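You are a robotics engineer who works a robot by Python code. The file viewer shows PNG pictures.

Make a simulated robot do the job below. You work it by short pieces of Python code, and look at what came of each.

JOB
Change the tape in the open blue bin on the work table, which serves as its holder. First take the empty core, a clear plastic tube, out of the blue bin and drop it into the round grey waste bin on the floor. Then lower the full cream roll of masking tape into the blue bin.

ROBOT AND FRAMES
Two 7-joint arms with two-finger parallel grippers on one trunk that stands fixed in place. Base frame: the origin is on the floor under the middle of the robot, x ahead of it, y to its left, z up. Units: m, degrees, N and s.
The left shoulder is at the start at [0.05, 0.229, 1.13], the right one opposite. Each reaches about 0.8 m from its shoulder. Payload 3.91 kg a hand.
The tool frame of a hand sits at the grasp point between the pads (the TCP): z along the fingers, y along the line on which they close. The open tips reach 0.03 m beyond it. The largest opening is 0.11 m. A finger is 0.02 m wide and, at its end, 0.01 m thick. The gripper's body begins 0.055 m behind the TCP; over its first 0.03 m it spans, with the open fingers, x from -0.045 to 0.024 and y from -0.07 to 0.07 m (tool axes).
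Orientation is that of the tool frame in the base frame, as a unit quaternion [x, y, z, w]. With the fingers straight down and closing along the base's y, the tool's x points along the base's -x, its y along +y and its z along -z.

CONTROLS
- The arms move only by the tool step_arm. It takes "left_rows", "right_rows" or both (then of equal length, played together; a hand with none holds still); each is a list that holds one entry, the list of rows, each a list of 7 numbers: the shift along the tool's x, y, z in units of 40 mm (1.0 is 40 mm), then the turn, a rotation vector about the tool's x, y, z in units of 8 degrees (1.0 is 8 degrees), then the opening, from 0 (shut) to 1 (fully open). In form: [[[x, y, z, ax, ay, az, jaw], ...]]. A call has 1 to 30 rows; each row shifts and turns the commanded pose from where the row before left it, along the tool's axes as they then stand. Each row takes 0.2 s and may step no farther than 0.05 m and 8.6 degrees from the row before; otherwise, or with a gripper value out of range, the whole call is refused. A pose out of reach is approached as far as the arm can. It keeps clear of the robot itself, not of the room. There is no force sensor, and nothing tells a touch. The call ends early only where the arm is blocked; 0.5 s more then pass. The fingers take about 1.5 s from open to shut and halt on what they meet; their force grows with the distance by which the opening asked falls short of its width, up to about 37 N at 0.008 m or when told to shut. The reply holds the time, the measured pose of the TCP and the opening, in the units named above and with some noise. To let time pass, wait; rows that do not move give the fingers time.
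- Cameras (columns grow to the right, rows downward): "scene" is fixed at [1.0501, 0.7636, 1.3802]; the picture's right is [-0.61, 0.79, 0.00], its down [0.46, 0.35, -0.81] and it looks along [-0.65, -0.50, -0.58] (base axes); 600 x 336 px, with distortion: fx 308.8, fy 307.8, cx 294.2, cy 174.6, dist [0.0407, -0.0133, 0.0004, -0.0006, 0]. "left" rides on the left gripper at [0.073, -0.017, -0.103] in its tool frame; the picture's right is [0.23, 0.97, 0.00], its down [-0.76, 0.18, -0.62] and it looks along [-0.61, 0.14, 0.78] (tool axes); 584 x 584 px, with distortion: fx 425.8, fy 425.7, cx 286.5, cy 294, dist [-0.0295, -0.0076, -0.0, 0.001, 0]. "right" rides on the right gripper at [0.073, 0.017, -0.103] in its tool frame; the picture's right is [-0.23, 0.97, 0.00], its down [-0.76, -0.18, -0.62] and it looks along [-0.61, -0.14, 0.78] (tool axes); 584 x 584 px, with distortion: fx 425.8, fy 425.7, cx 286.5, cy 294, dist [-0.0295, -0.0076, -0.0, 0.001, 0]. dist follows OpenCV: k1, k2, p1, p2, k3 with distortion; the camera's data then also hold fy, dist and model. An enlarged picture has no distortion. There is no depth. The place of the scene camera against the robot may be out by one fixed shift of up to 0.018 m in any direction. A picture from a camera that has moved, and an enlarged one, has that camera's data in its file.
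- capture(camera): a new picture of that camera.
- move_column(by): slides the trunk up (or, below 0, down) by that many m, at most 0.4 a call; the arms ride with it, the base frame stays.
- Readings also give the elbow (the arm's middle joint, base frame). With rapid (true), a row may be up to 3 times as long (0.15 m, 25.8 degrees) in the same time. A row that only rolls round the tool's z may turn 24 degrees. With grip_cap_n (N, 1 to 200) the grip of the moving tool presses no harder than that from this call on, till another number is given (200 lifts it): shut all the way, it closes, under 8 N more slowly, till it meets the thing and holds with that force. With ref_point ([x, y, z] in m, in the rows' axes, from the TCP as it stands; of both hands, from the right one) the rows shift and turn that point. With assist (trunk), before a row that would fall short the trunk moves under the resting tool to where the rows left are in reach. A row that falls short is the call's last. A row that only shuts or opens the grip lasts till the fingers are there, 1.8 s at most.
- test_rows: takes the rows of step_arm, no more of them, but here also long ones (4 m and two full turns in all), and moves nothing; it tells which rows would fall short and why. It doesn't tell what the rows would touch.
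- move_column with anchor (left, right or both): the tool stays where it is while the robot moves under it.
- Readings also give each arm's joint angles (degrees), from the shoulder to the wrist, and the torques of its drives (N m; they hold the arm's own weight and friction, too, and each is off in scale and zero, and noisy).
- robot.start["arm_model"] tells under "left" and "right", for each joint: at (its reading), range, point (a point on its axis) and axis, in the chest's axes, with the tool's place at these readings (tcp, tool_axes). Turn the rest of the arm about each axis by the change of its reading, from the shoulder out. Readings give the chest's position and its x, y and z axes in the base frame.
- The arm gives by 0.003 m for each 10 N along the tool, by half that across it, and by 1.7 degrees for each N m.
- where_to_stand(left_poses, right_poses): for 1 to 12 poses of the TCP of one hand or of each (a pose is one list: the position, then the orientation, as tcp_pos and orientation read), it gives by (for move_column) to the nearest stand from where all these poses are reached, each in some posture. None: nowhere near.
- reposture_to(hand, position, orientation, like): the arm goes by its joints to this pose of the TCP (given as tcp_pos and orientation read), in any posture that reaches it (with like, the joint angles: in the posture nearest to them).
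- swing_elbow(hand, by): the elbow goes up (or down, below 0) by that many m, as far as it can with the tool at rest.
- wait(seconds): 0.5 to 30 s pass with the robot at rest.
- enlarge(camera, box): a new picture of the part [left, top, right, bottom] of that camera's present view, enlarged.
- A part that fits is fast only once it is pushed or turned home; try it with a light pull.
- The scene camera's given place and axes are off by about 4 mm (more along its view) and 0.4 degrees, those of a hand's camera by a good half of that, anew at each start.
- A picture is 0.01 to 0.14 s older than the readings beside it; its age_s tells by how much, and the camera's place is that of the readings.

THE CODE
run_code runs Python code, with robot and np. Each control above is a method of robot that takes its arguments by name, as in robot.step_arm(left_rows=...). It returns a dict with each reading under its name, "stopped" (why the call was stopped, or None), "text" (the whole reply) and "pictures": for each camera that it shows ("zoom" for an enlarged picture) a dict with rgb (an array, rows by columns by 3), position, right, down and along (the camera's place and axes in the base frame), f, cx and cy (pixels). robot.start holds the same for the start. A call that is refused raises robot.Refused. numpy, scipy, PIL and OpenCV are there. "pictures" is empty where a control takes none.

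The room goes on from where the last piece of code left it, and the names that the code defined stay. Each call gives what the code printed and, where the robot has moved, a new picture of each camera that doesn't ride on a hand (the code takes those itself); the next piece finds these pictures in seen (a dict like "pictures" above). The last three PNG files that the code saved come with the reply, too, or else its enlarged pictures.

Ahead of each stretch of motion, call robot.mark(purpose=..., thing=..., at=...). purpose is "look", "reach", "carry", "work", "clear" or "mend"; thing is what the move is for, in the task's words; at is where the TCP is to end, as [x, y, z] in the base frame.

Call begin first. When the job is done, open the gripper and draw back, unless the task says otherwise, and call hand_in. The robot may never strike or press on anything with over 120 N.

Request:
begin()

```text
The code runs in /workdir/runs/start0.
t: 0.0
left_tcp_pos: [0.2877, 0.4227, 1.1325]
left_orientation: [-0.001, 1.0, 0.0, 0.001]
left_gripper_width: 0.1099
left_joint angles: [27.9, 112.1, -3.4, 115.1, 119.4, -103.7, 22.6]
left_joint torques: [2.33, 7.61, 4.9, -2.35, 0.01, 0.02, -0.06]
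left_elbow: [0.0151, 0.5178, 1.2394]
right_tcp_pos: [0.3465, 0.0658, 1.1669]
right_orientation: [0.001, 1.0, 0.001, -0.001]
right_gripper_width: 0.1101
right_joint angles: [110.3, 0.4, -69.7, 85.3, -70.1, 110.8, -87.7]
right_joint torques: [8.67, 1.91, 4.18, -2.54, 0.02, -0.02, 0.1]
right_elbow: [0.3406, -0.2105, 1.2432]
trunk travel left (down, up): [-0.35, 0.153]
chest position: [-0.0001, -0.0005, 1.129]
chest axes: [[1.0, 0.0, 0.0], [0.0, 1.0, 0.0], [0.0, 0.0, 1.0]]
at 0 s; pictures: scene
```

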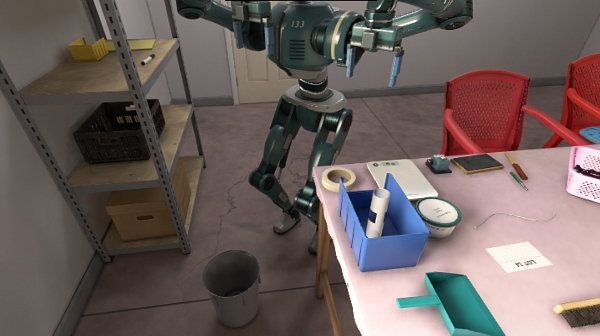

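```python
import json
print({k:v for k,v in robot.start.items() if k not in('pictures','text')})
from PIL import Image
s=robot.start['pictures']['scene']
print({k:v for k,v in s.items() if k!='rgb'})
z1=robot.enlarge(camera='scene',box=[310,145,450,285])
z=z1['pictures']['zoom']
print({k:v for k,v in z.items() if k!='rgb'}, z['rgb'].shape)
Image.fromarray(z['rgb']).save('z1.png')
l=robot.capture(camera='left'); r=robot.capture(camera='right')
Image.fromarray(l['pictures']['left']['rgb']).save('l.png')
Image.fromarray(r['pictures']['right']['rgb']).save('r.png')
print({k:v for k,v in l['pictures']['left'].items() if k!='rgb'})
```

```text
{'stopped': None, 't': 0.0, 'left_tcp_pos': [0.2877, 0.4227, 1.1325], 'left_orientation': [-0.001, 1.0, 0.0, 0.001], 'left_gripper_width': 0.1099, 'left_joint angles': [27.9, 112.1, -3.4, 115.1, 119.4, -103.7, 22.6], 'left_joint torques': [2.33, 7.61, 4.9, -2.35, 0.01, 0.02, -0.06], 'left_elbow': [0.0151, 0.5178, 1.2394], 'right_tcp_pos': [0.3465, 0.0658, 1.1669], 'right_orientation': [0.001, 1.0, 0.001, -0.001], 'right_gripper_width': 0.1101, 'right_joint angles': [110.3, 0.4, -69.7, 85.3, -70.1, 110.8, -87.7], 'right_joint torques': [8.67, 1.91, 4.18, -2.54, 0.02, -0.02, 0.1], 'right_elbow': [0.3406, -0.2105, 1.2432], 'trunk travel left (down, up)': [-0.35, 0.153], 'chest position': [-0.0001, -0.0005, 1.129], 'chest axes': [[1.0, 0.0, 0.0], [0.0, 1.0, 0.0], [0.0, 0.0, 1.0]], 'arm_model': {'left': {'at': [27.95, 112.08, -3.45, 115.09, 119.42, -103.72, 22.56], 'range': [[-66.0, 170.0], [-23.0, 147.0], [-147.0, 147.0], [2.0, 144.0], [-164.0, 164.0], [-115.0, 115.0], [-172.0, 172.0]], 'point': [[0.05, 0.1646, 0.0], [0.05, 0.229, 0.0], [0.0336, 0.3152, 0.0309], [0.0135, 0.5167, 0.1113], [0.1042, 0.4979, 0.1438], [0.2871, 0.4219, 0.1923], [0.2872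, 0.422, 0.1373]], 'axis': [[0.0, -1.0, 0.0], [0.8834, 0.0, 0.4686], [0.1762, -0.9267, -0.3321], [0.3803, 0.3752, -0.8453], [-0.8969, 0.3725, -0.2382], [-0.3832, -0.9236, -0.0014], [-0.0016, -0.0009, 1.0]], 'slides': [False, False, False, False, False, False, False], 'tcp': [0.2874, 0.4221, 0.0023], 'tool_axes': [[-1.0, -0.0005, -0.0016], [-0.0005, 1.0, 0.0009], [0.0016, 0.0009, -1.0]]}, 'right': {'at': [110.27, 0.38, -69.68, 85.31, -70.08, 110.79, -87.68], 'range': [[-66.0, 170.0], [-23.0, 147.0], [-147.0, 147.0], [2.0, 144.0], [-164.0, 164.0], [-115.0, 115.0], [-172.0, 172.0]], 'point': [[0.05, -0.1646, 0.0], [0.05, -0.229, 0.0], [0.1372, -0.2296, 0.0322], [0.3385, -0.2123, 0.114], [0.3538, -0.1243, 0.1544], [0.3461, 0.0663, 0.2269], [0.3461, 0.0663, 0.1719]], 'axis': [[0.0, -1.0, 0.0], [0.3464, 0.0, -0.9381], [0.938, -0.0066, 0.3464], [-0.327, -0.3473, 0.8789], [-0.0375, 0.9341, 0.3551], [-0.9992, -0.0401, 0.0001], [-0.0001, 0.0002, -1.0]], 'slides': [False, False, False, False, False, False, False], 'tcp': [0.3461, 0.0663, 0.0369], 'tool_axes': [[-1.0, 0.0004, 0.0001], [0.0004, 1.0, 0.0002], [-0.0001, 0.0002, -1.0]]}}}
{'position': array([1.0501, 0.7636, 1.3802]), 'right': array([-0.6091,  0.7931,  0.    ]), 'down': array([ 0.461 ,  0.3541, -0.8137]), 'along': array([-0.6453, -0.4956, -0.5813]), 'f': 308.8, 'cx': 294.2, 'cy': 174.6, 'fy': 307.8, 'dist': array([ 0.0407, -0.0133,  0.0004, -0.0006,  0.    ]), 'model': 'radial', 'age_s': 0.025}
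{'position': array([1.0501, 0.7636, 1.3802]), 'right': array([-0.6091,  0.7931,  0.    ]), 'down': array([ 0.461 ,  0.3541, -0.8137]), 'along': array([-0.6453, -0.4956, -0.5813]), 'f': 732.8, 'cx': 98.0, 'cy': 70.4, 'age_s': 0.025} (332, 600, 3)
{'position': array([0.215 , 0.4046, 1.235 ]), 'right': array([-2.284e-01,  9.735e-01,  8.000e-04]), 'down': array([0.7597, 0.1776, 0.6256]), 'along': array([ 0.6089,  0.1435, -0.7802]), 'f': 425.8, 'cx': 286.5, 'cy': 294.0, 'fy': 425.7, 'dist': array([-0.0295, -0.0076, -0.    ,  0.001 ,  0.    ]), 'model': 'radial', 'age_s': 0.048}
at 0 s; pictures: z1.png, l.png, r.png
```

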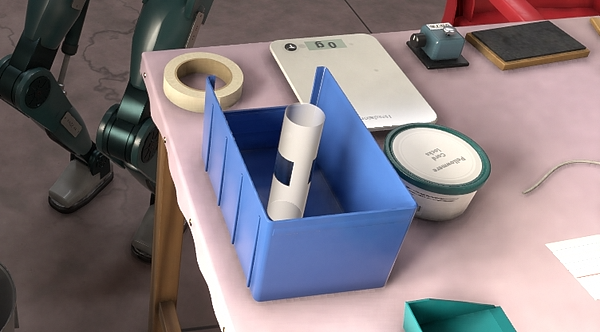

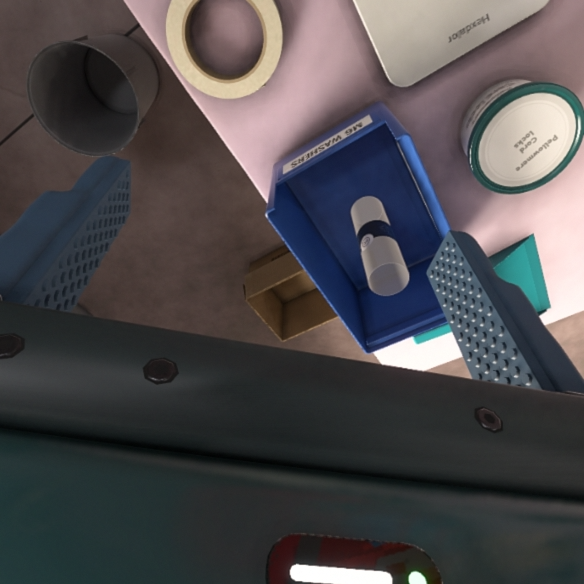

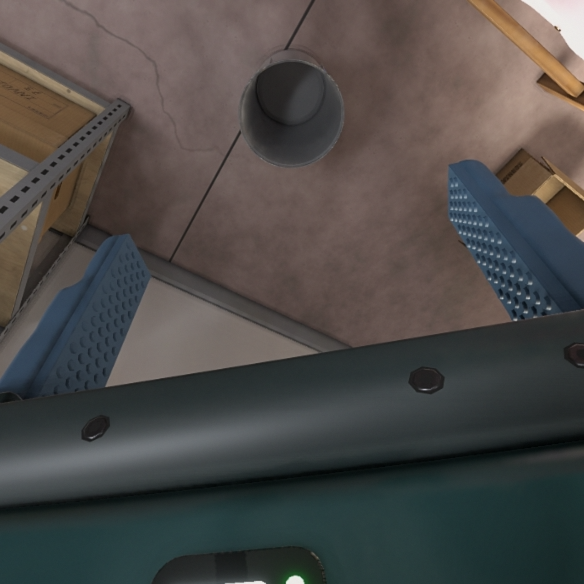

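```python
import cv2
from scipy.spatial.transform import Rotation as R
def ray(p,u,v):
    K=np.array([[p['f'],0,p['cx']],[0,p.get('fy',p['f']),p['cy']],[0,0,1.]])
    d=np.array(p.get('dist',np.zeros(5)),float)
    x,y=cv2.undistortPoints(np.array([[[u,v]]],float),K,d)[0,0]
    r=x*np.array(p['right'])+y*np.array(p['down'])+np.array(p['along'])
    return np.array(p['position'],float), r/np.linalg.norm(r)
def proj(p,P):
    P=np.atleast_2d(P)-np.array(p['position'])
    c=np.stack([P@p['right'],P@p['down'],P@p['along']],1)
    K=np.array([[p['f'],0,p['cx']],[0,p.get('fy',p['f']),p['cy']],[0,0,1.]])
    d=np.array(p.get('dist',np.zeros(5)),float)
    return cv2.projectPoints(c,np.zeros(3),np.zeros(3),K,d)[0][:,0]
def onz(p,u,v,z):
    o,r=ray(p,u,v); return o+r*(z-o[2])/r[2]
def tri(*obs):
    A=np.zeros((3,3));b=np.zeros(3);rs=[]
    for p,u,v in obs:
        o,r=ray(p,u,v);M=np.eye(3)-np.outer(r,r);A+=M;b+=M@o;rs.append((o,M))
    P=np.linalg.solve(A,b)
    return P.round(4),[round(float(np.linalg.norm(M@(P-o))),4) for o,M in rs]
def zoom(cam,box,name):
    z=robot.enlarge(camera=cam,box=box)['pictures']['zoom']
    Image.fromarray(z['rgb']).save(name); print(name,z['rgb'].shape,z['f'],z['cx'],z['cy']); return z
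L0=l['pictures']['left'];R0=r['pictures']['right'];S0=s;Z1=z
ZL=zoom('left',[250,90,470,360],'a.png')
ZS=zoom('scene',[320,160,440,280],'b.png')
ZT=zoom('scene',[305,155,375,200],'c.png')
```

```text
a.png (584, 584, 3) 910.4 132.8 441.8
b.png (332, 600, 3) 855.3 63.9 40.4
c.png (332, 600, 3) 2274.0 -36.6 144.4
at 0 s; pictures: a.png, b.png, c.png
```

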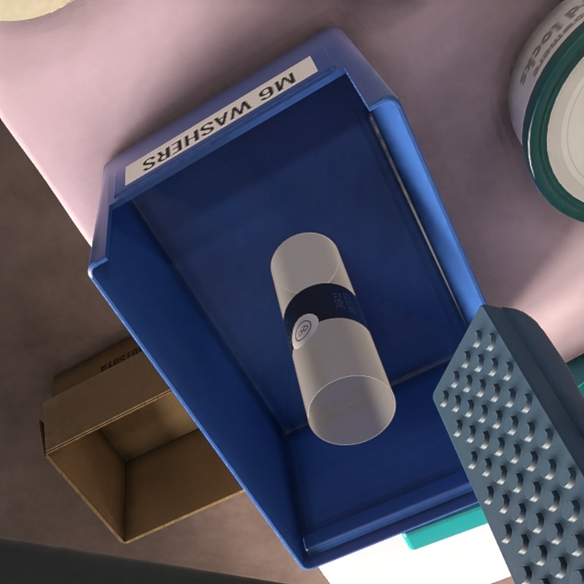

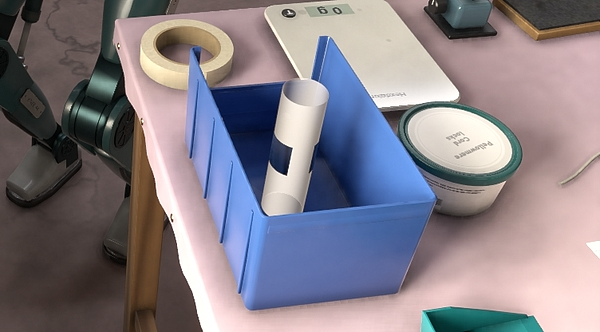

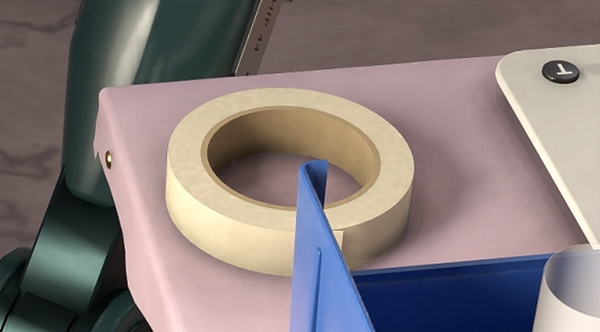

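```python
print('tube top',tri((ZL,351.5,410),(ZS,305,92)))
print('tube bot',tri((ZL,305,262),(ZS,282,210)))
print('bin FL',tri((ZL,90,268),(ZS,193,48)))
print('bin FR',tri((ZL,393,100),(ZS,326,38)))
print('bin BL',tri((ZL,308,567),(ZS,262,218)))
print('roll',tri((L0,225,35),(ZT,290,158)))
print('waste',tri((L0,82,97),(R0,292,115),(S0,231,273)))
ZR=zoom('left',[150,0,300,150],'a.png')
ZW=zoom('scene',[180,240,290,336],'b.png')
ZW2=zoom('right',[220,30,370,180],'c.png')
```

```text
tube top (array([0.4401, 0.5666, 0.8914]), [0.0031, 0.0031])
tube bot (array([0.4411, 0.5682, 0.7406]), [0.0037, 0.0037])
bin FL (array([0.4088, 0.4339, 0.8649]), [0.0033, 0.0033])
bin FR (array([0.3088, 0.5361, 0.8641]), [0.0019, 0.0019])
bin BL (array([0.5741, 0.5973, 0.8621]), [0.0019, 0.0019])
roll (array([0.2842, 0.3628, 0.7649]), [0.0023, 0.0023])
waste (array([0.5482, 0.0308, 0.2561]), [0.0053, 0.0038, 0.0036])
a.png (584, 584, 3) 1595.2 528.5 1125.4
b.png (332, 600, 3) 1078.3 505.0 -227.5
c.png (584, 584, 3) 1619.1 259.8 1018.5
at 0 s; pictures: a.png, b.png, c.png
```

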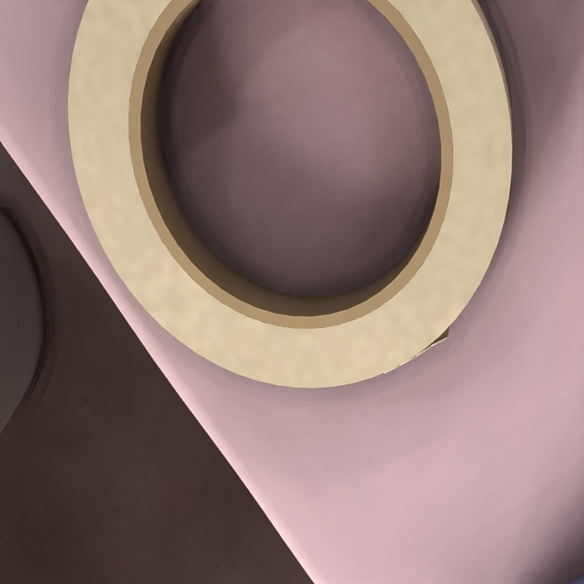

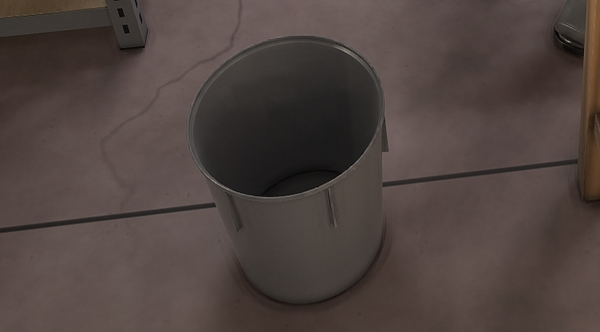

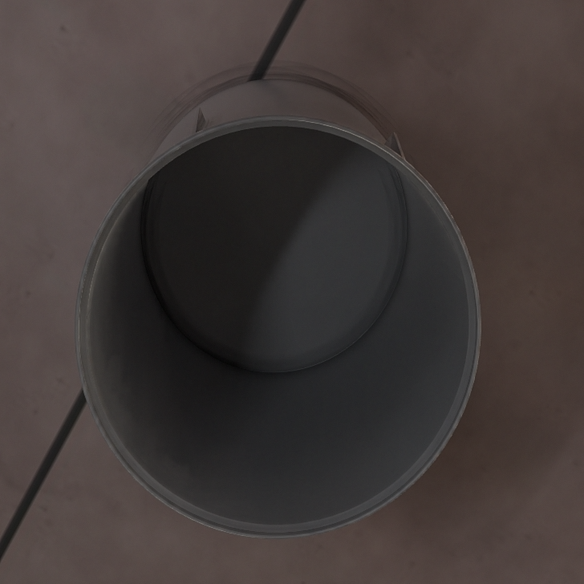

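```python
from scipy.optimize import least_squares
def fitc(p,pts,z):
    Q=np.array([onz(p,u,v,z)[:2] for u,v in pts])
    f=lambda a:np.linalg.norm(Q-a[:2],axis=1)-a[2]
    o=least_squares(f,np.r_[Q.mean(0),.05]);return o.x.round(4),np.abs(o.fun).max().round(4)
for z in (.755,.765,.775):
  print('roll outer L',z,fitc(ZR,[(68,110),(77,0),(100,235),(175,333),(310,387),(430,345),(493,255),(511,150),(473,0)],z))
  print('roll inner L',z,fitc(ZR,[(141,130),(199,0),(300,315),(441,160),(372,0),(190,256),(400,270)],z))
  print('roll outer S',z,fitc(ZT,[(167,152),(275,88),(414,165),(222,213),(370,217),(370,111),(200,107)],z))
  print('roll inner S',z,fitc(ZT,[(207,152),(285,106),(374,162),(270,204),(340,200)],z))
for z in (.88,.89,.9):
  print('tube L',z,fitc(ZL,[(308,418),(396,402),(345,376),(355,445),(320,391),(385,430)],z))
  print('tube S',z,fitc(ZS,[(282,90),(329,95),(305,79),(305,106)],z))
for z in (.24,.26,.28):
  print('waste R',z,fitc(ZW2,[(76,330),(481,330),(278,116),(278,538),(130,185),(425,183),(135,478),(425,473)],z))
  print('waste S',z,fitc(ZW,[(189,135),(385,105),(300,36),(265,201),(230,60),(350,172)],z))
  print('waste L',z,fitc(L0,[(27,85),(137,110),(65,40),(103,156),(50,135),(115,63)],z))
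print('bin top L', [onz(ZL,*q,.863).round(4) for q in [(90,268),(393,100),(308,567),(483,305),(480,503)]])
print('bin top S', [onz(ZS,*q,.863).round(4) for q in [(193,48),(326,38),(262,218),(436,200)]])
print('bin floor L', [onz(ZL,*q,.742).round(4) for q in [(287,432),(440,368),(135,205),(362,103)]])
print('bin base S', [onz(ZS,*q,.74).round(4) for q in [(190,158),(247,310),(400,292)]])
print('lip L', tri((ZL,345,68),(ZS,310,83)))
print('table corner',tri((ZT,103,90),(ZS,115,20)), onz(ZT,103,90,.74))
print('edge', [onz(ZR,*q,.74).round(4) for q in [(0,143),(314,584)]])
```

```text
roll outer L 0.755 (array([0.2881, 0.3592, 0.0574]), np.float64(0.0015))
roll inner L 0.755 (array([0.2887, 0.3597, 0.0385]), np.float64(0.0007))
roll outer S 0.755 (array([0.2701, 0.358 , 0.0569]), np.float64(0.0007))
roll inner S 0.755 (array([0.2693, 0.3575, 0.0398]), np.float64(0.0009))
roll outer L 0.765 (array([0.2865, 0.3601, 0.0562]), np.float64(0.0014))
roll inner L 0.765 (array([0.2872, 0.3606, 0.0377]), np.float64(0.0007))
roll outer S 0.765 (array([0.2826, 0.3644, 0.056 ]), np.float64(0.0007))
roll inner S 0.765 (array([0.2818, 0.364 , 0.0392]), np.float64(0.0009))
roll outer L 0.775 (array([0.285 , 0.3611, 0.055 ]), np.float64(0.0014))
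roll inner L 0.775 (array([0.2857, 0.3615, 0.0369]), np.float64(0.0007))
roll outer S 0.775 (array([0.2951, 0.3709, 0.0551]), np.float64(0.0007))
roll inner S 0.775 (array([0.2943, 0.3705, 0.0385]), np.float64(0.0009))
tube L 0.88 (array([0.4492, 0.5695, 0.0214]), np.float64(0.0005))
tube S 0.88 (array([0.4241, 0.5652, 0.0208]), np.float64(0.0005))
tube L 0.89 (array([0.4426, 0.5648, 0.0208]), np.float64(0.0004))
tube S 0.89 (array([0.4366, 0.5691, 0.0204]), np.float64(0.0004))
tube L 0.9 (array([0.4361, 0.5602, 0.0202]), np.float64(0.0004))
tube S 0.9 (array([0.4491, 0.5731, 0.02  ]), np.float64(0.0004))
waste R 0.24 (array([0.5617, 0.0287, 0.1231]), np.float64(0.0007))
waste S 0.24 (array([0.5364, 0.0238, 0.1227]), np.float64(0.0011))
waste L 0.24 (array([0.5629, 0.0207, 0.1215]), np.float64(0.0023))
waste R 0.26 (array([0.5561, 0.0297, 0.1207]), np.float64(0.0007))
waste S 0.26 (array([0.5454, 0.0368, 0.1206]), np.float64(0.0011))
waste L 0.26 (array([0.556 , 0.0284, 0.119 ]), np.float64(0.0023))
waste R 0.28 (array([0.5505, 0.0308, 0.1183]), np.float64(0.0006))
waste S 0.28 (array([0.5544, 0.0498, 0.1184]), np.float64(0.0011))
waste L 0.28 (array([0.549 , 0.0361, 0.1166]), np.float64(0.0023))
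bin top L [array([0.4112, 0.431 , 0.863 ]), array([0.3097, 0.5347, 0.863 ]), array([0.5738, 0.595 , 0.863 ]), array([0.3882, 0.6137, 0.863 ]), array([0.5038, 0.6702, 0.863 ])]
bin top S [array([0.4058, 0.436 , 0.863 ]), array([0.3058, 0.5371, 0.863 ]), array([0.574 , 0.5993, 0.863 ]), array([0.4686, 0.704 , 0.863 ])]
bin floor L [array([0.5672, 0.5966, 0.742 ]), array([0.4941, 0.6762, 0.742 ]), array([0.4298, 0.4567, 0.742 ]), array([0.3458, 0.5616, 0.742 ])]
bin base S [array([0.4297, 0.4588, 0.74  ]), array([0.5684, 0.5999, 0.74  ]), array([0.4658, 0.7014, 0.74  ])]
lip L (array([0.3149, 0.5305, 0.8056]), [0.0028, 0.0028])
table corner (array([1.0501, 0.7636, 1.3802]), [0.0, 0.0]) [0.25961762 0.24469934 0.74      ]
edge [array([0.307 , 0.2821, 0.74  ]), array([0.4054, 0.3808, 0.74  ])]
at 0 s; pictures: none, as the robot has not moved
```

```python
ZH=zoom('scene',[330,0,440,95],'a.png')
ZK=zoom('scene',[235,120,375,300],'b.png')
ZH2=zoom('scene',[215,0,300,65],'c.png')
print(proj(ZH,[[0.2877,0.4227,1.1325],[0.215,0.4046,1.235],[0.2877,0.4227,1.1875]]))
print(robot.where_to_stand(left_poses=[[0.55,0.035,0.47,0,1,0,0]]))
```

```text
a.png (332, 600, 3) 1091.7 -18.1 611.4
b.png (332, 600, 3) 570.6 280.0 101.0
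c.png (332, 600, 3) 1606.9 489.2 900.0
[[245.03440811 244.35248325]
 [287.02587756  74.61621811]
 [255.9185209  165.9606297 ]]
{'stopped': None, 'text': 'by: -0.3', 'by': -0.3, 'pictures': {}}
at 0 s; pictures: scene, a.png, b.png, c.png
```

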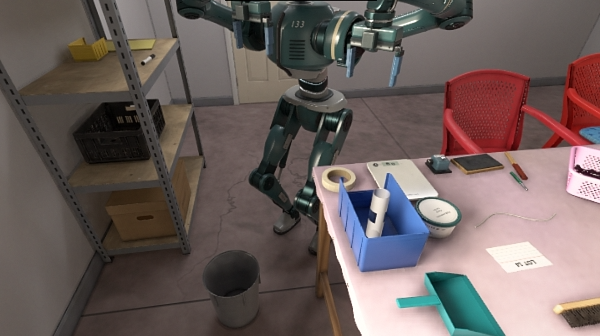

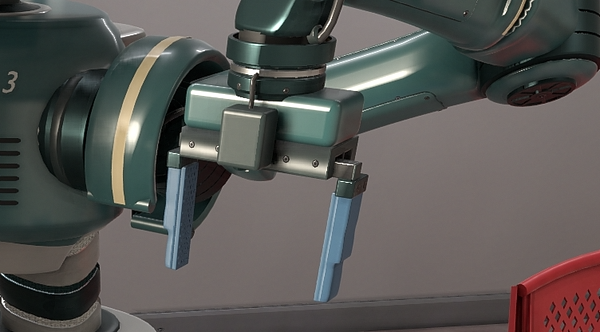

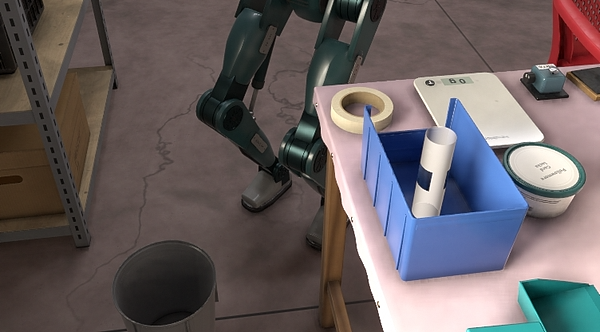

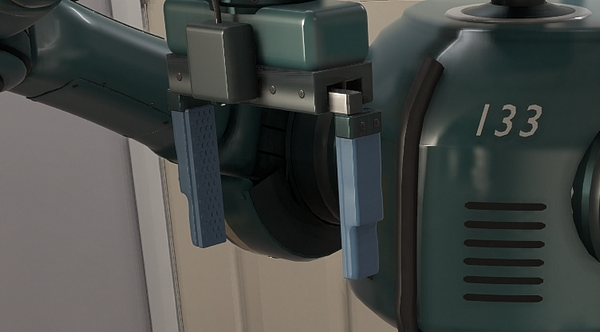

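```python
from scipy.spatial.transform import Slerp
from scipy.interpolate import CubicSpline, PchipInterpolator
R0d=R.from_quat([0,1,0,0])
def ori(yaw,tilt=0,roll=0):
    # tilt>0: fingers point forward (away from the camera side)
    return R.from_euler('z',yaw,degrees=True)*R.from_euler('y',-tilt,degrees=True)*R.from_euler('x',roll,degrees=True)*R0d
def rows_from(p,Rr,poses):
    rows=[]
    for q,Q,j in poses:
        d=Rr.inv().apply(np.array(q)-p)/0.04
        a=np.degrees((Rr.inv()*Q).as_rotvec())/8
        rows.append([float(x) for x in (*d,*a,j)]); p=np.array(q,float);Rr=Q
    return rows
cur={'p':np.array(robot.start['left_tcp_pos']),'R':R.from_quat(robot.start['left_orientation']),'j':1.0}
def test(poses):
    print(robot.test_rows(left_rows=[rows_from(cur['p'],cur['R'],poses)])['text'])
print(ori(0,20).as_matrix().round(2))
for zz in (0.62,0.58,0.54):
  test([([.43,.565,.95],ori(0,20),.7),([.441,.566,.868],ori(0,20),.7),([.441,.566,1.01],ori(0,20),.3),([.52,.38,.98],ori(-10,22),.3),([.54,.2,.8],ori(-20,28),.3),([.535,.038,zz],ori(-22,38),.3),
      ([.42,.12,.85],ori(-35,10),.5),([.252,.329,.86],ori(-45,-5),.5),([.252,.329,.78],ori(-45,-5),.5),([.252,.329,.93],ori(-45,-5),.2),([.42,.545,.93],ori(-45,-5),.2),([.42,.545,.783],ori(-45,-5),.2)])
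# knees
def f(a): return np.r_[proj(ZK,[a[0],-a[1],a[2]])[0]-[222,113],proj(ZK,[a[0],a[1],a[2]])[0]-[303,149]]
print(least_squares(f,[.1,.1,.4]).x)
```

```text
[[-0.94  0.    0.34]
 [ 0.    1.    0.  ]
 [-0.34  0.   -0.94]]
every row is in reach
every row is in reach
every row is in reach
[0.13963147 0.13573866 0.43727358]
at 0 s; pictures: scene
```

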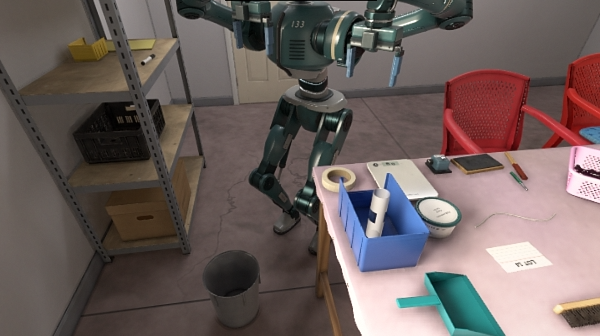

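```python
for tilt in (20,30,40):
 for zz in (0.56,0.53,0.50,0.47):
  print(tilt,zz,end=' ')
  test([([.43,.565,.95],ori(0,20),.7),([.441,.566,.868],ori(0,20),.7),([.441,.566,1.01],ori(0,20),.3),([.52,.38,.98],ori(-10,22),.3),([.54,.2,.8],ori(-20,tilt),.3),([.535,.038,zz],ori(-22,tilt),.3)])
```

```text
20 0.56 every row is in reach
20 0.53 left hand would fall short: row 6 (row 6: the arm is stretched; short by 0.01 m and 0.0 degrees; the last pose is in reach with the trunk moved by -0.1 m; with assist the robot looks for a place from which the rows are in reach)
20 0.5 left hand would fall short: row 6 (row 6: the arm is stretched; short by 0.038 m and 0.0 degrees; the last pose is in reach with the trunk moved by -0.15 m; with assist the robot looks for a place from which the rows are in reach)
20 0.47 left hand would fall short: row 6 (row 6: the arm is stretched; short by 0.067 m and 0.0 degrees; the last pose is in reach with the trunk moved by -0.15 m; with assist the robot looks for a place from which the rows are in reach)
30 0.56 every row is in reach
30 0.53 every row is in reach
30 0.5 left hand would fall short: row 6 (row 6: the arm is stretched; short by 0.022 m and 0.0 degrees; the last pose is in reach with the trunk moved by -0.1 m; with assist the robot looks for a place from which the rows are in reach)
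30 0.47 left hand would fall short: row 6 (row 6: joint 4 at its end (1 is at the shoulder); short by 0.05 m and 0.0 degrees; the last pose is in reach with the trunk moved by -0.15 m; with assist the robot looks for a place from which the rows are in reach)
40 0.56 every row is in reach
40 0.53 every row is in reach
40 0.5 left hand would fall short: row 6 (row 6: the arm is stretched; short by 0.017 m and 0.0 degrees; the last pose is in reach with the trunk moved by -0.1 m; with assist the robot looks for a place from which the rows are in reach)
40 0.47 left hand would fall short: row 6 (row 6: the arm is stretched; short by 0.047 m and 0.0 degrees; the last pose is in reach with the trunk moved by -0.15 m; with assist the robot looks for a place from which the rows are in reach)
at 0 s; pictures: scene
```

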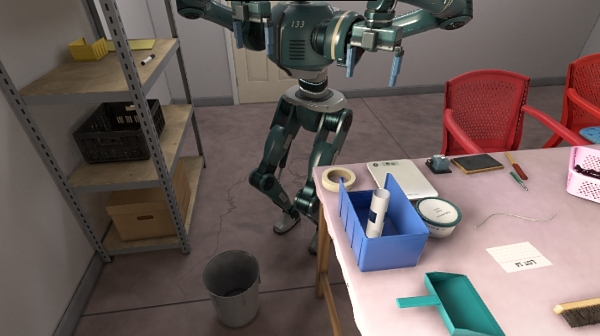

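```python
def path(wps,v=0.04,w=7.0,ramp=2.5,j0=None):
    """wps: list of (pos,Rot,jaw); smooth spline through them from the commanded pose; v m/row, w deg/row"""
    P=np.array([cur['p']]+[np.array(x[0],float) for x in wps]);Q=[cur['R']]+[x[1] for x in wps];J=[cur['j'] if j0 is None else j0]+[x[2] for x in wps]
    seg=[max(np.linalg.norm(P[i+1]-P[i])/v,np.degrees((Q[i].inv()*Q[i+1]).magnitude())/w,1e-3) for i in range(len(wps))]
    s=np.r_[0,np.cumsum(seg)]
    ps=PchipInterpolator(s,P); rv=PchipInterpolator(s,np.array([(Q[0].inv()*q).as_rotvec() for q in Q])); js=PchipInterpolator(s,J)
    ss=np.linspace(0,s[-1],400);PP=ps(ss);RV=rv(ss)
    c=np.r_[0,np.cumsum(np.maximum(np.linalg.norm(np.diff(PP,axis=0),axis=1)/v,np.degrees(np.linalg.norm(np.diff(RV,axis=0),axis=1))/w)+1e-9)]
    n=1
    while True:
        k=np.arange(n)+.5; sp=np.minimum(1,np.minimum(k,n-k)/ramp)
        if sp.sum()>=c[-1]:break
        n+=1
    t=np.interp(np.cumsum(sp)/sp.sum()*c[-1],c,ss)
    return [(ps(x),Q[0]*R.from_rotvec(rv(x)),float(np.clip(js(x),0,1))) for x in t]
def show(o):
    print({k:o[k] for k in o if k in('stopped','t','left_tcp_pos','left_orientation','left_gripper_width','left_joint angles','left_elbow','chest position','left_joint torques')})
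def go(poses,**kw):
    rows=rows_from(cur['p'],cur['R'],poses)
    assert len(rows)<=30,len(rows)
    o=robot.step_arm(left_rows=[rows],**kw); show(o)
    cur.update(p=np.array(poses[-1][0]),R=poses[-1][1],j=poses[-1][2])
    print('rows',len(rows),'err',(np.array(o['left_tcp_pos'])-cur['p']).round(4),np.degrees((cur['R'].inv()*R.from_quat(o['left_orientation'])).as_rotvec()).round(2))
    return o
def cap(cam,name):
    p=robot.capture(camera=cam)['pictures'][cam];Image.fromarray(p['rgb']).save(name);return p
Qt=ori(0,25); G=np.array([.441,.566,.868]); zt=Qt.apply([0,0,1])
pre=G-0.085*zt
pp=path([(G-0.15*zt+[0,-.015,0],ori(0,20),.75),(pre,Qt,.7)])
test(pp)
robot.mark(purpose='reach',thing='empty core (clear plastic tube)',at=[float(x) for x in G])
o=go(pp)
L1=cap('left','a.png')
print(proj(L1,[[.441,.566,.891],[.441,.566,.742]]))
```

```text
every row is in reach
{'stopped': None, 't': 2.6, 'left_tcp_pos': [0.4054, 0.5651, 0.9432], 'left_orientation': [0.001, 0.977, 0.001, 0.215], 'left_gripper_width': 0.0773, 'left_joint angles': [37.7, 101.3, -49.2, 97.0, 98.5, -53.4, -2.1], 'left_joint torques': [3.59, 8.84, 6.21, -0.48, 0.03, 0.42, -0.02], 'left_elbow': [0.0309, 0.5349, 1.1746], 'chest position': [-0.0001, -0.0005, 1.1294]}
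rows 10 err [ 0.0003 -0.0009 -0.0018] [-0.09  0.18  0.14]
[[287.9814296  213.59163576]
 [311.1954472   14.18103696]]
at 3 s; pictures: scene, a.png
```

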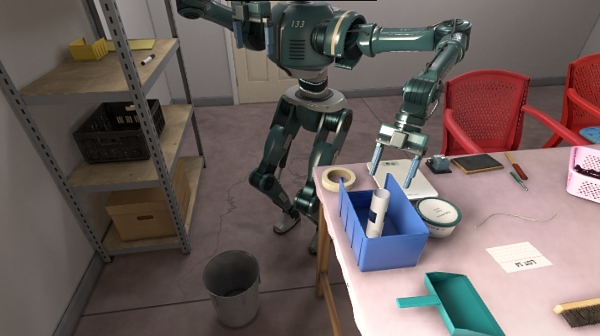

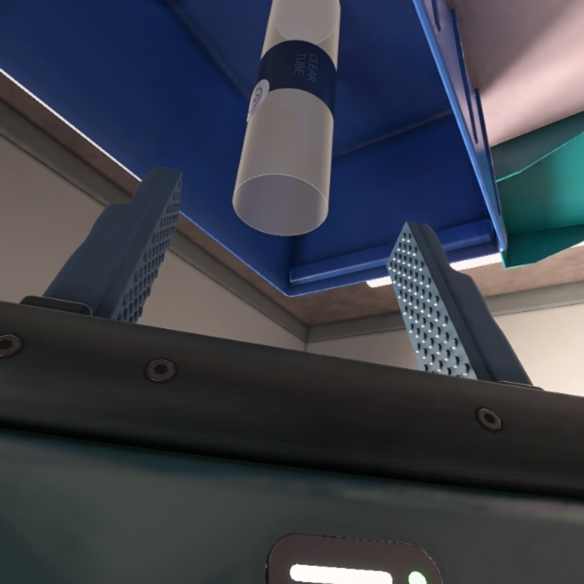

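```python
for z in (.88,.885,.89,.895):
  print(z,fitc(L1,[(233,201),(329,208),(278,174),(284,236),(246,182),(316,227)],z),fitc(ZL,[(308,418),(396,402),(345,376),(355,445),(320,391),(385,430)],z))
print(tri((L1,281,205),(ZL,351.5,410)))
print('BL',tri((L1,289,296),(ZL,308,567)),tri((L1,289,296),(ZS,262,218)),'BR',tri((L1,504,264),(ZS,436,200)))
ZS1=zoom('scene',[340,120,450,245],'b.png')
Rm=R.from_quat(o['left_orientation']);Pm=np.array(o['left_tcp_pos'])
tips=np.array([Pm+Rm.apply([x,y,.03]) for x in(-.01,.01) for y in (-.0386,.0386)])
print(proj(ZS1,tips),proj(L1,tips))
```

```text
0.88 (array([0.4521, 0.5638, 0.0219]), np.float64(0.0006)) (array([0.4492, 0.5695, 0.0214]), np.float64(0.0005))
0.885 (array([0.4458, 0.5631, 0.021 ]), np.float64(0.0006)) (array([0.4459, 0.5672, 0.0211]), np.float64(0.0004))
0.89 (array([0.4395, 0.5623, 0.0201]), np.float64(0.0006)) (array([0.4426, 0.5648, 0.0208]), np.float64(0.0004))
0.895 (array([0.4333, 0.5616, 0.0193]), np.float64(0.0006)) (array([0.4394, 0.5625, 0.0205]), np.float64(0.0004))
(array([0.4422, 0.5638, 0.8877]), [0.0016, 0.0016])
BL (array([0.5723, 0.5931, 0.8635]), [0.0015, 0.0015]) (array([0.573 , 0.5954, 0.8614]), [0.0034, 0.0034]) BR (array([0.4763, 0.7019, 0.8674]), [0.0033, 0.0033])
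b.png (332, 600, 3) 818.9 34.4 145.0
[[233.64767634 148.33837568]
 [310.77801767 178.30888277]
 [240.84458401 146.72093999]
 [316.66616726 175.96114332]] [[180.06691834 233.38544134]
 [385.37029517 273.50050701]
 [184.76779419 181.44766744]
 [406.18101543 228.46414405]]
at 3 s; pictures: b.png
```

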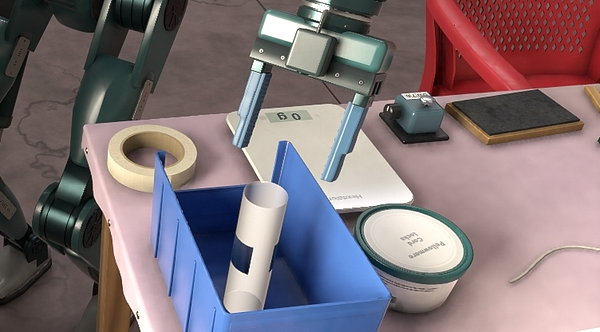

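```python
G=np.array([.4425,.5635,.865])
o=go(path([(G,Qt,.62)],v=.03,ramp=1.5))
o=go([(G,Qt,0.0)],grip_cap_n=14)
L2=cap('left','a.png')
ZS2=zoom('scene',[340,140,450,265],'b.png')
```

```text
{'stopped': None, 't': 4.2, 'left_tcp_pos': [0.4421, 0.5615, 0.8639], 'left_orientation': [0.003, 0.976, 0.002, 0.217], 'left_gripper_width': 0.0678, 'left_joint angles': [34.3, 88.7, -50.3, 88.6, 89.3, -48.8, -0.7], 'left_joint torques': [4.65, 9.8, 5.51, 0.18, -0.02, 0.56, 0.05], 'left_elbow': [0.0739, 0.5376, 1.1195], 'chest position': [-0.0001, -0.0005, 1.1294]}
rows 5 err [-0.0004 -0.002  -0.0011] [-0.15 -0.07  0.39]
{'stopped': None, 't': 6.6, 'left_tcp_pos': [0.4422, 0.5615, 0.8642], 'left_orientation': [0.003, 0.976, 0.002, 0.217], 'left_gripper_width': 0.0409, 'left_joint angles': [34.3, 88.7, -50.3, 88.6, 89.3, -48.8, -0.7], 'left_joint torques': [4.34, 9.84, 6.24, -0.16, -0.04, 0.53, -0.01], 'left_elbow': [0.0739, 0.5376, 1.1195], 'chest position': [-0.0001, -0.0005, 1.1294]}
rows 1 err [-0.0003 -0.002  -0.0008] [-0.15 -0.07  0.39]
b.png (332, 600, 3) 820.1 34.2 92.0
at 7 s; pictures: scene, a.png, b.png
```

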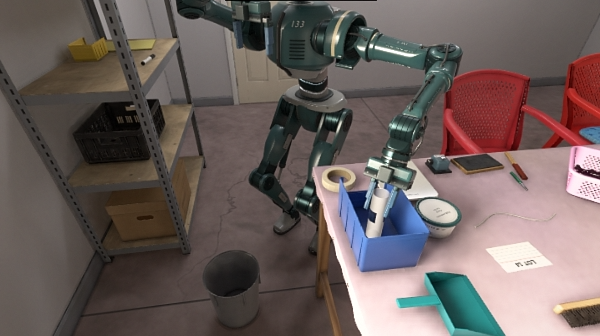

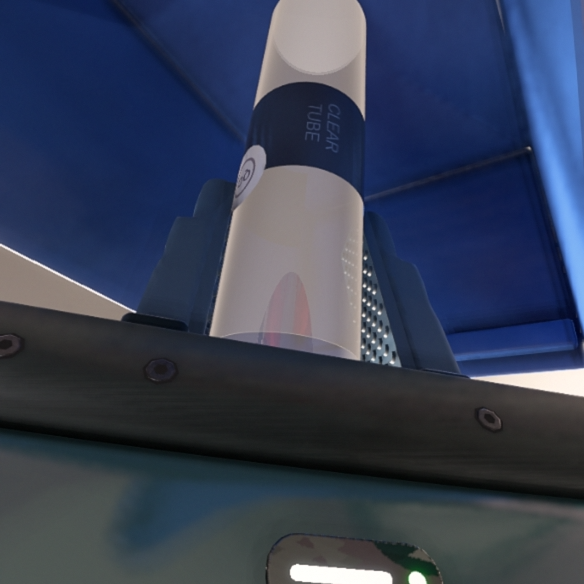

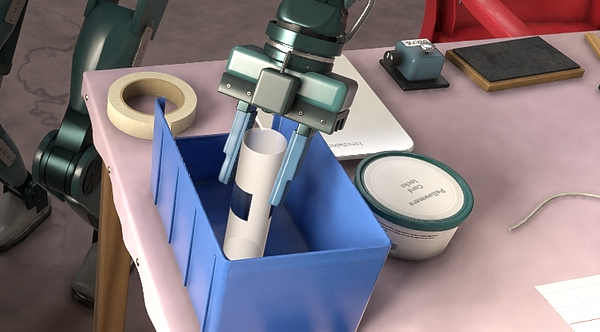

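```python
W=np.array([.545,.034,.555])
pp=path([([.4425,.5635,.985],Qt,0),([.462,.51,1.03],ori(-2,25),0),([.52,.37,.985],ori(-10,25),0),([.548,.17,.79],ori(-18,27),0),([.547,.055,.63],ori(-21,29),0),(W,ori(-21,30),0)],v=.044)
print(len(pp)); print(np.array([x[0] for x in pp]).round(3))
t=robot.test_rows(left_rows=[rows_from(cur['p'],cur['R'],pp)])['text'];print(t)
if t.startswith('every row'):
    robot.mark(purpose='carry',thing='empty core (clear plastic tube) to the round grey waste bin',at=[float(x) for x in W])
    o=go(pp)
    L3=cap('left','a.png')
    ZS3=zoom('scene',[150,130,350,336],'b.png')
    R3=cap('right','c.png')
```

```text
24
[[0.442 0.564 0.873]
 [0.442 0.564 0.899]
 [0.442 0.564 0.941]
 [0.442 0.564 0.984]
 [0.451 0.541 1.017]
 [0.464 0.504 1.03 ]
 [0.482 0.466 1.023]
 [0.499 0.429 1.011]
 [0.514 0.393 0.996]
 [0.523 0.356 0.977]
 [0.53  0.321 0.954]
 [0.536 0.29  0.926]
 [0.54  0.26  0.896]
 [0.544 0.232 0.864]
 [0.547 0.205 0.832]
 [0.548 0.178 0.799]
 [0.548 0.15  0.767]
 [0.548 0.123 0.735]
 [0.548 0.096 0.702]
 [0.547 0.073 0.666]
 [0.547 0.054 0.628]
 [0.546 0.041 0.588]
 [0.545 0.036 0.563]
 [0.545 0.034 0.555]]
every row is in reach
{'stopped': None, 't': 11.8, 'left_tcp_pos': [0.5433, 0.0327, 0.5537], 'left_orientation': [0.179, 0.949, -0.046, 0.254], 'left_gripper_width': 0.0409, 'left_joint angles': [38.0, -2.4, -64.8, 30.1, 25.2, -29.3, 25.1], 'left_joint torques': [8.73, -1.97, 1.75, 2.95, -0.12, 0.47, 0.05], 'left_elbow': [0.2485, 0.1961, 0.8915], 'chest position': [-0.0001, -0.0005, 1.1293]}
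rows 24 err [-0.0017 -0.0013 -0.0013] [-0.03  0.07  0.37]
b.png (332, 600, 3) 500.6 370.5 72.3
at 12 s; pictures: scene, a.png, b.png, c.png
```

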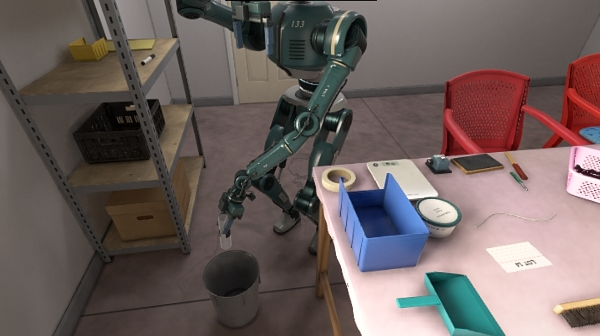

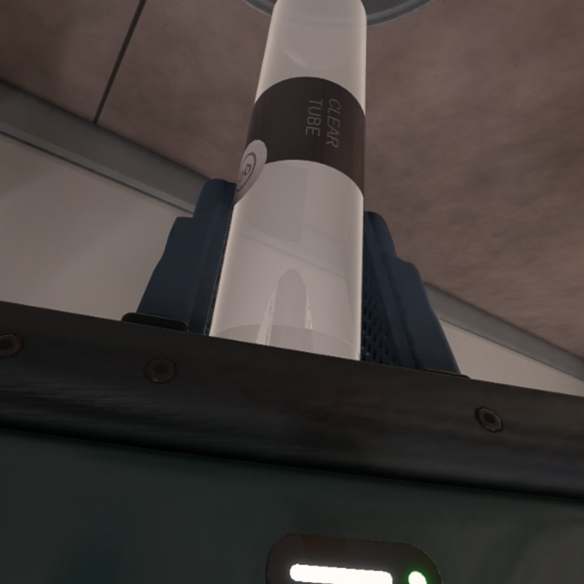

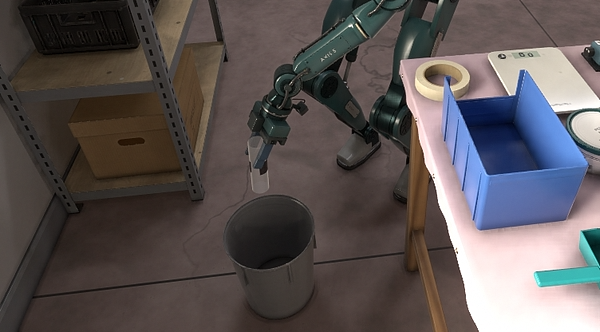

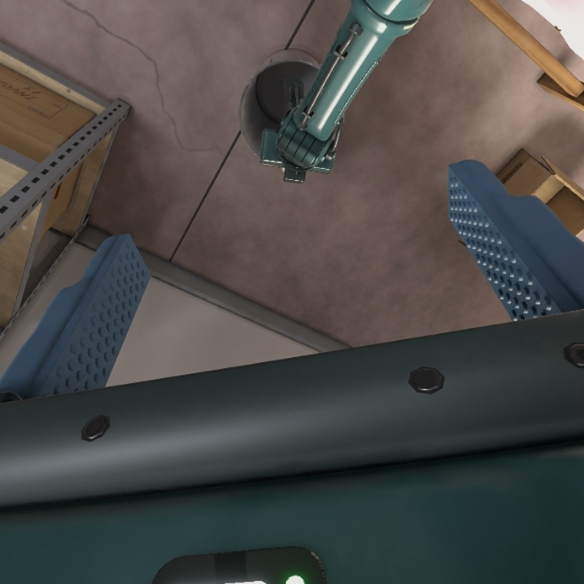

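```python
robot.mark(purpose='clear',thing='empty core (clear plastic tube), let go into the waste bin',at=[float(x) for x in W])
o=go([(cur['p'],cur['R'],0.6)])
ZS4=zoom('scene',[180,200,290,336],'a.png')
ZR4=zoom('right',[220,30,370,180],'b.png')
```

```text
{'stopped': None, 't': 12.6, 'left_tcp_pos': [0.5435, 0.033, 0.5538], 'left_orientation': [0.179, 0.949, -0.046, 0.254], 'left_gripper_width': 0.0658, 'left_joint angles': [38.0, -2.3, -64.8, 30.1, 25.2, -29.3, 25.1], 'left_joint torques': [8.2, -2.44, 1.59, 2.72, -0.08, 0.56, -0.02], 'left_elbow': [0.2485, 0.1961, 0.8915], 'chest position': [-0.0001, -0.0005, 1.1292]}
rows 1 err [-0.0015 -0.001  -0.0012] [-0.03  0.07  0.37]
a.png (332, 600, 3) 759.9 444.6 -62.3
b.png (584, 584, 3) 1619.1 259.8 1018.5
at 13 s; pictures: scene, a.png, b.png
```

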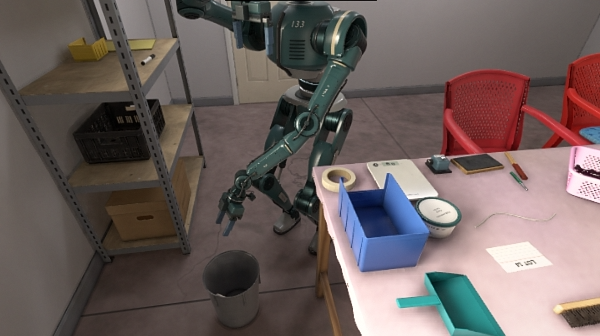

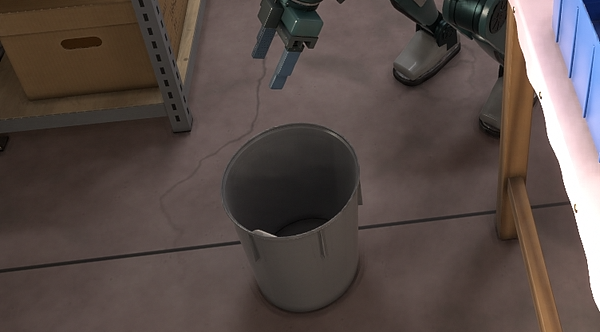

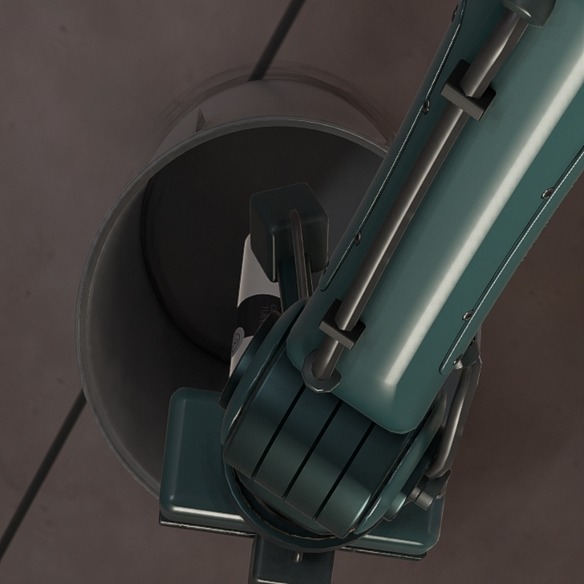

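```python
u=np.array([.709,.705,0]);u/=np.linalg.norm(u);wv=np.array([-u[1],u[0],0])
C=np.array([.287,.360,.763]);Qr=ori(-45.2,-5)
Gr=C-0.047*u;Gr[2]=.777
pre=Gr+[0,0,.065]
pp=path([([.50,.085,.69],ori(-26,22),.55),([.40,.195,.83],ori(-36,8),.48),([.29,.295,.865],ori(-43,-3),.44),(pre,Qr,.42)],v=.044)
print(len(pp)); print(np.array([x[0] for x in pp]).round(3))
t=robot.test_rows(left_rows=[rows_from(cur['p'],cur['R'],pp+[(Gr,Qr,.42)])])['text'];print(t)
if t.startswith('every row'):
    robot.mark(purpose='reach',thing='full cream roll of masking tape',at=[float(x) for x in Gr])
    o=go(pp)
    L4=cap('left','a.png')
    ZS5=zoom('scene',[290,100,410,220],'b.png')
    ZR5=zoom('right',[220,30,370,180],'c.png')
```

```text
16
[[0.543 0.036 0.563]
 [0.537 0.043 0.586]
 [0.526 0.056 0.624]
 [0.513 0.071 0.661]
 [0.497 0.088 0.695]
 [0.481 0.107 0.729]
 [0.463 0.127 0.76 ]
 [0.443 0.149 0.789]
 [0.421 0.174 0.814]
 [0.395 0.2   0.833]
 [0.366 0.227 0.847]
 [0.336 0.254 0.857]
 [0.305 0.281 0.864]
 [0.275 0.308 0.86 ]
 [0.259 0.322 0.847]
 [0.254 0.327 0.842]]
every row is in reach
{'stopped': None, 't': 16.3, 'left_tcp_pos': [0.2529, 0.3259, 0.8433], 'left_orientation': [0.385, 0.922, 0.019, -0.042], 'left_gripper_width': 0.0464, 'left_joint angles': [31.2, 86.6, -54.7, 139.1, 70.5, -82.3, 8.4], 'left_joint torques': [2.57, 6.92, 3.5, 0.98, 0.0, -0.08, -0.08], 'left_elbow': [0.0776, 0.5378, 1.1066], 'chest position': [0.0, -0.0005, 1.129]}
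rows 16 err [-0.0008 -0.001   0.0013] [-0.17  0.28  0.12]
b.png (332, 600, 3) 852.9 146.5 206.1
c.png (584, 584, 3) 1619.1 259.8 1018.5
at 16 s; pictures: scene, a.png, b.png, c.png
```

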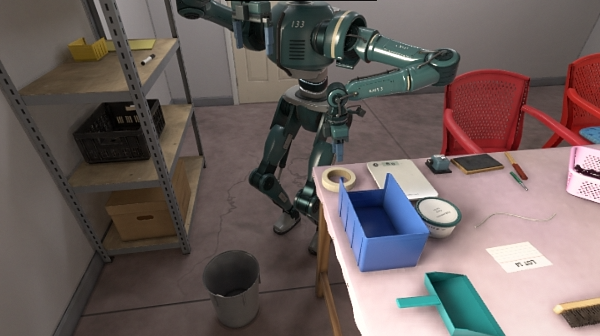

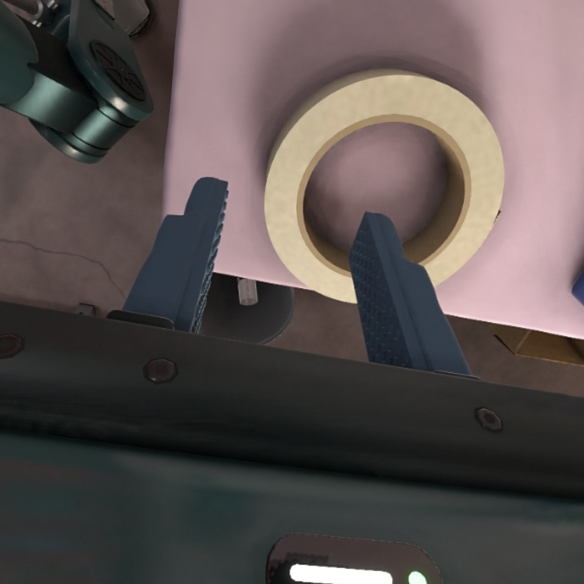

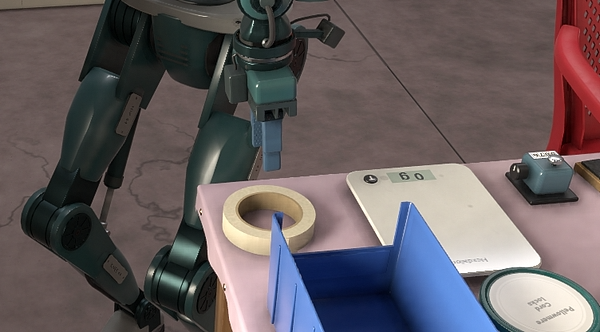

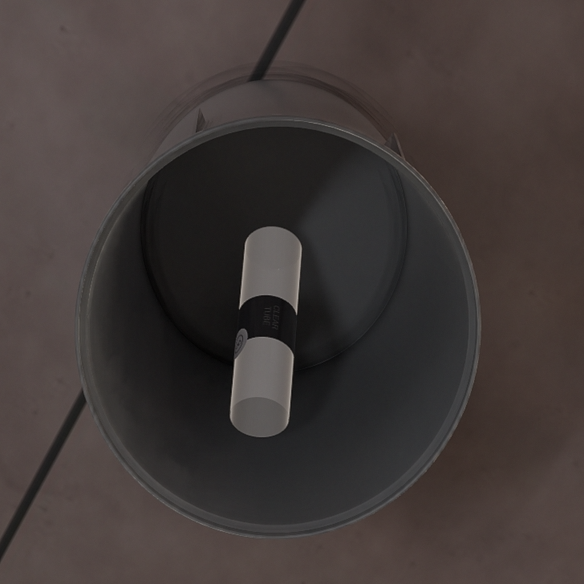

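```python
ZL4=zoom('left',[250,50,520,320],'a.png')
ZC=zoom('scene',[315,90,385,135],'b.png')
Rm=R.from_quat(o['left_orientation']);Pm=np.array(o['left_tcp_pos'])
print(proj(ZC,[Pm+Rm.apply(q) for q in ([.073,-.017,-.103],[.024,.07,-.055],[-.024,.07,-.055],[-.045,0,-.055],[.083,-.017,-.103],[.073,-.017,-.093])]))
ZB=zoom('scene',[325,160,440,280],'c.png')
```

```text
a.png (584, 584, 3) 902.0 78.8 528.2
b.png (332, 600, 3) 2274.0 -109.8 623.3
[[342.59552834 193.53902189]
 [284.70483665 401.52331387]
 [172.5403002  417.81625754]
 [ 90.61108135 345.45746531]
 [364.83082542 190.4036689 ]
 [342.03240801 214.23849013]]
c.png (332, 600, 3) 855.3 57.0 40.4
at 16 s; pictures: a.png, b.png, c.png
```

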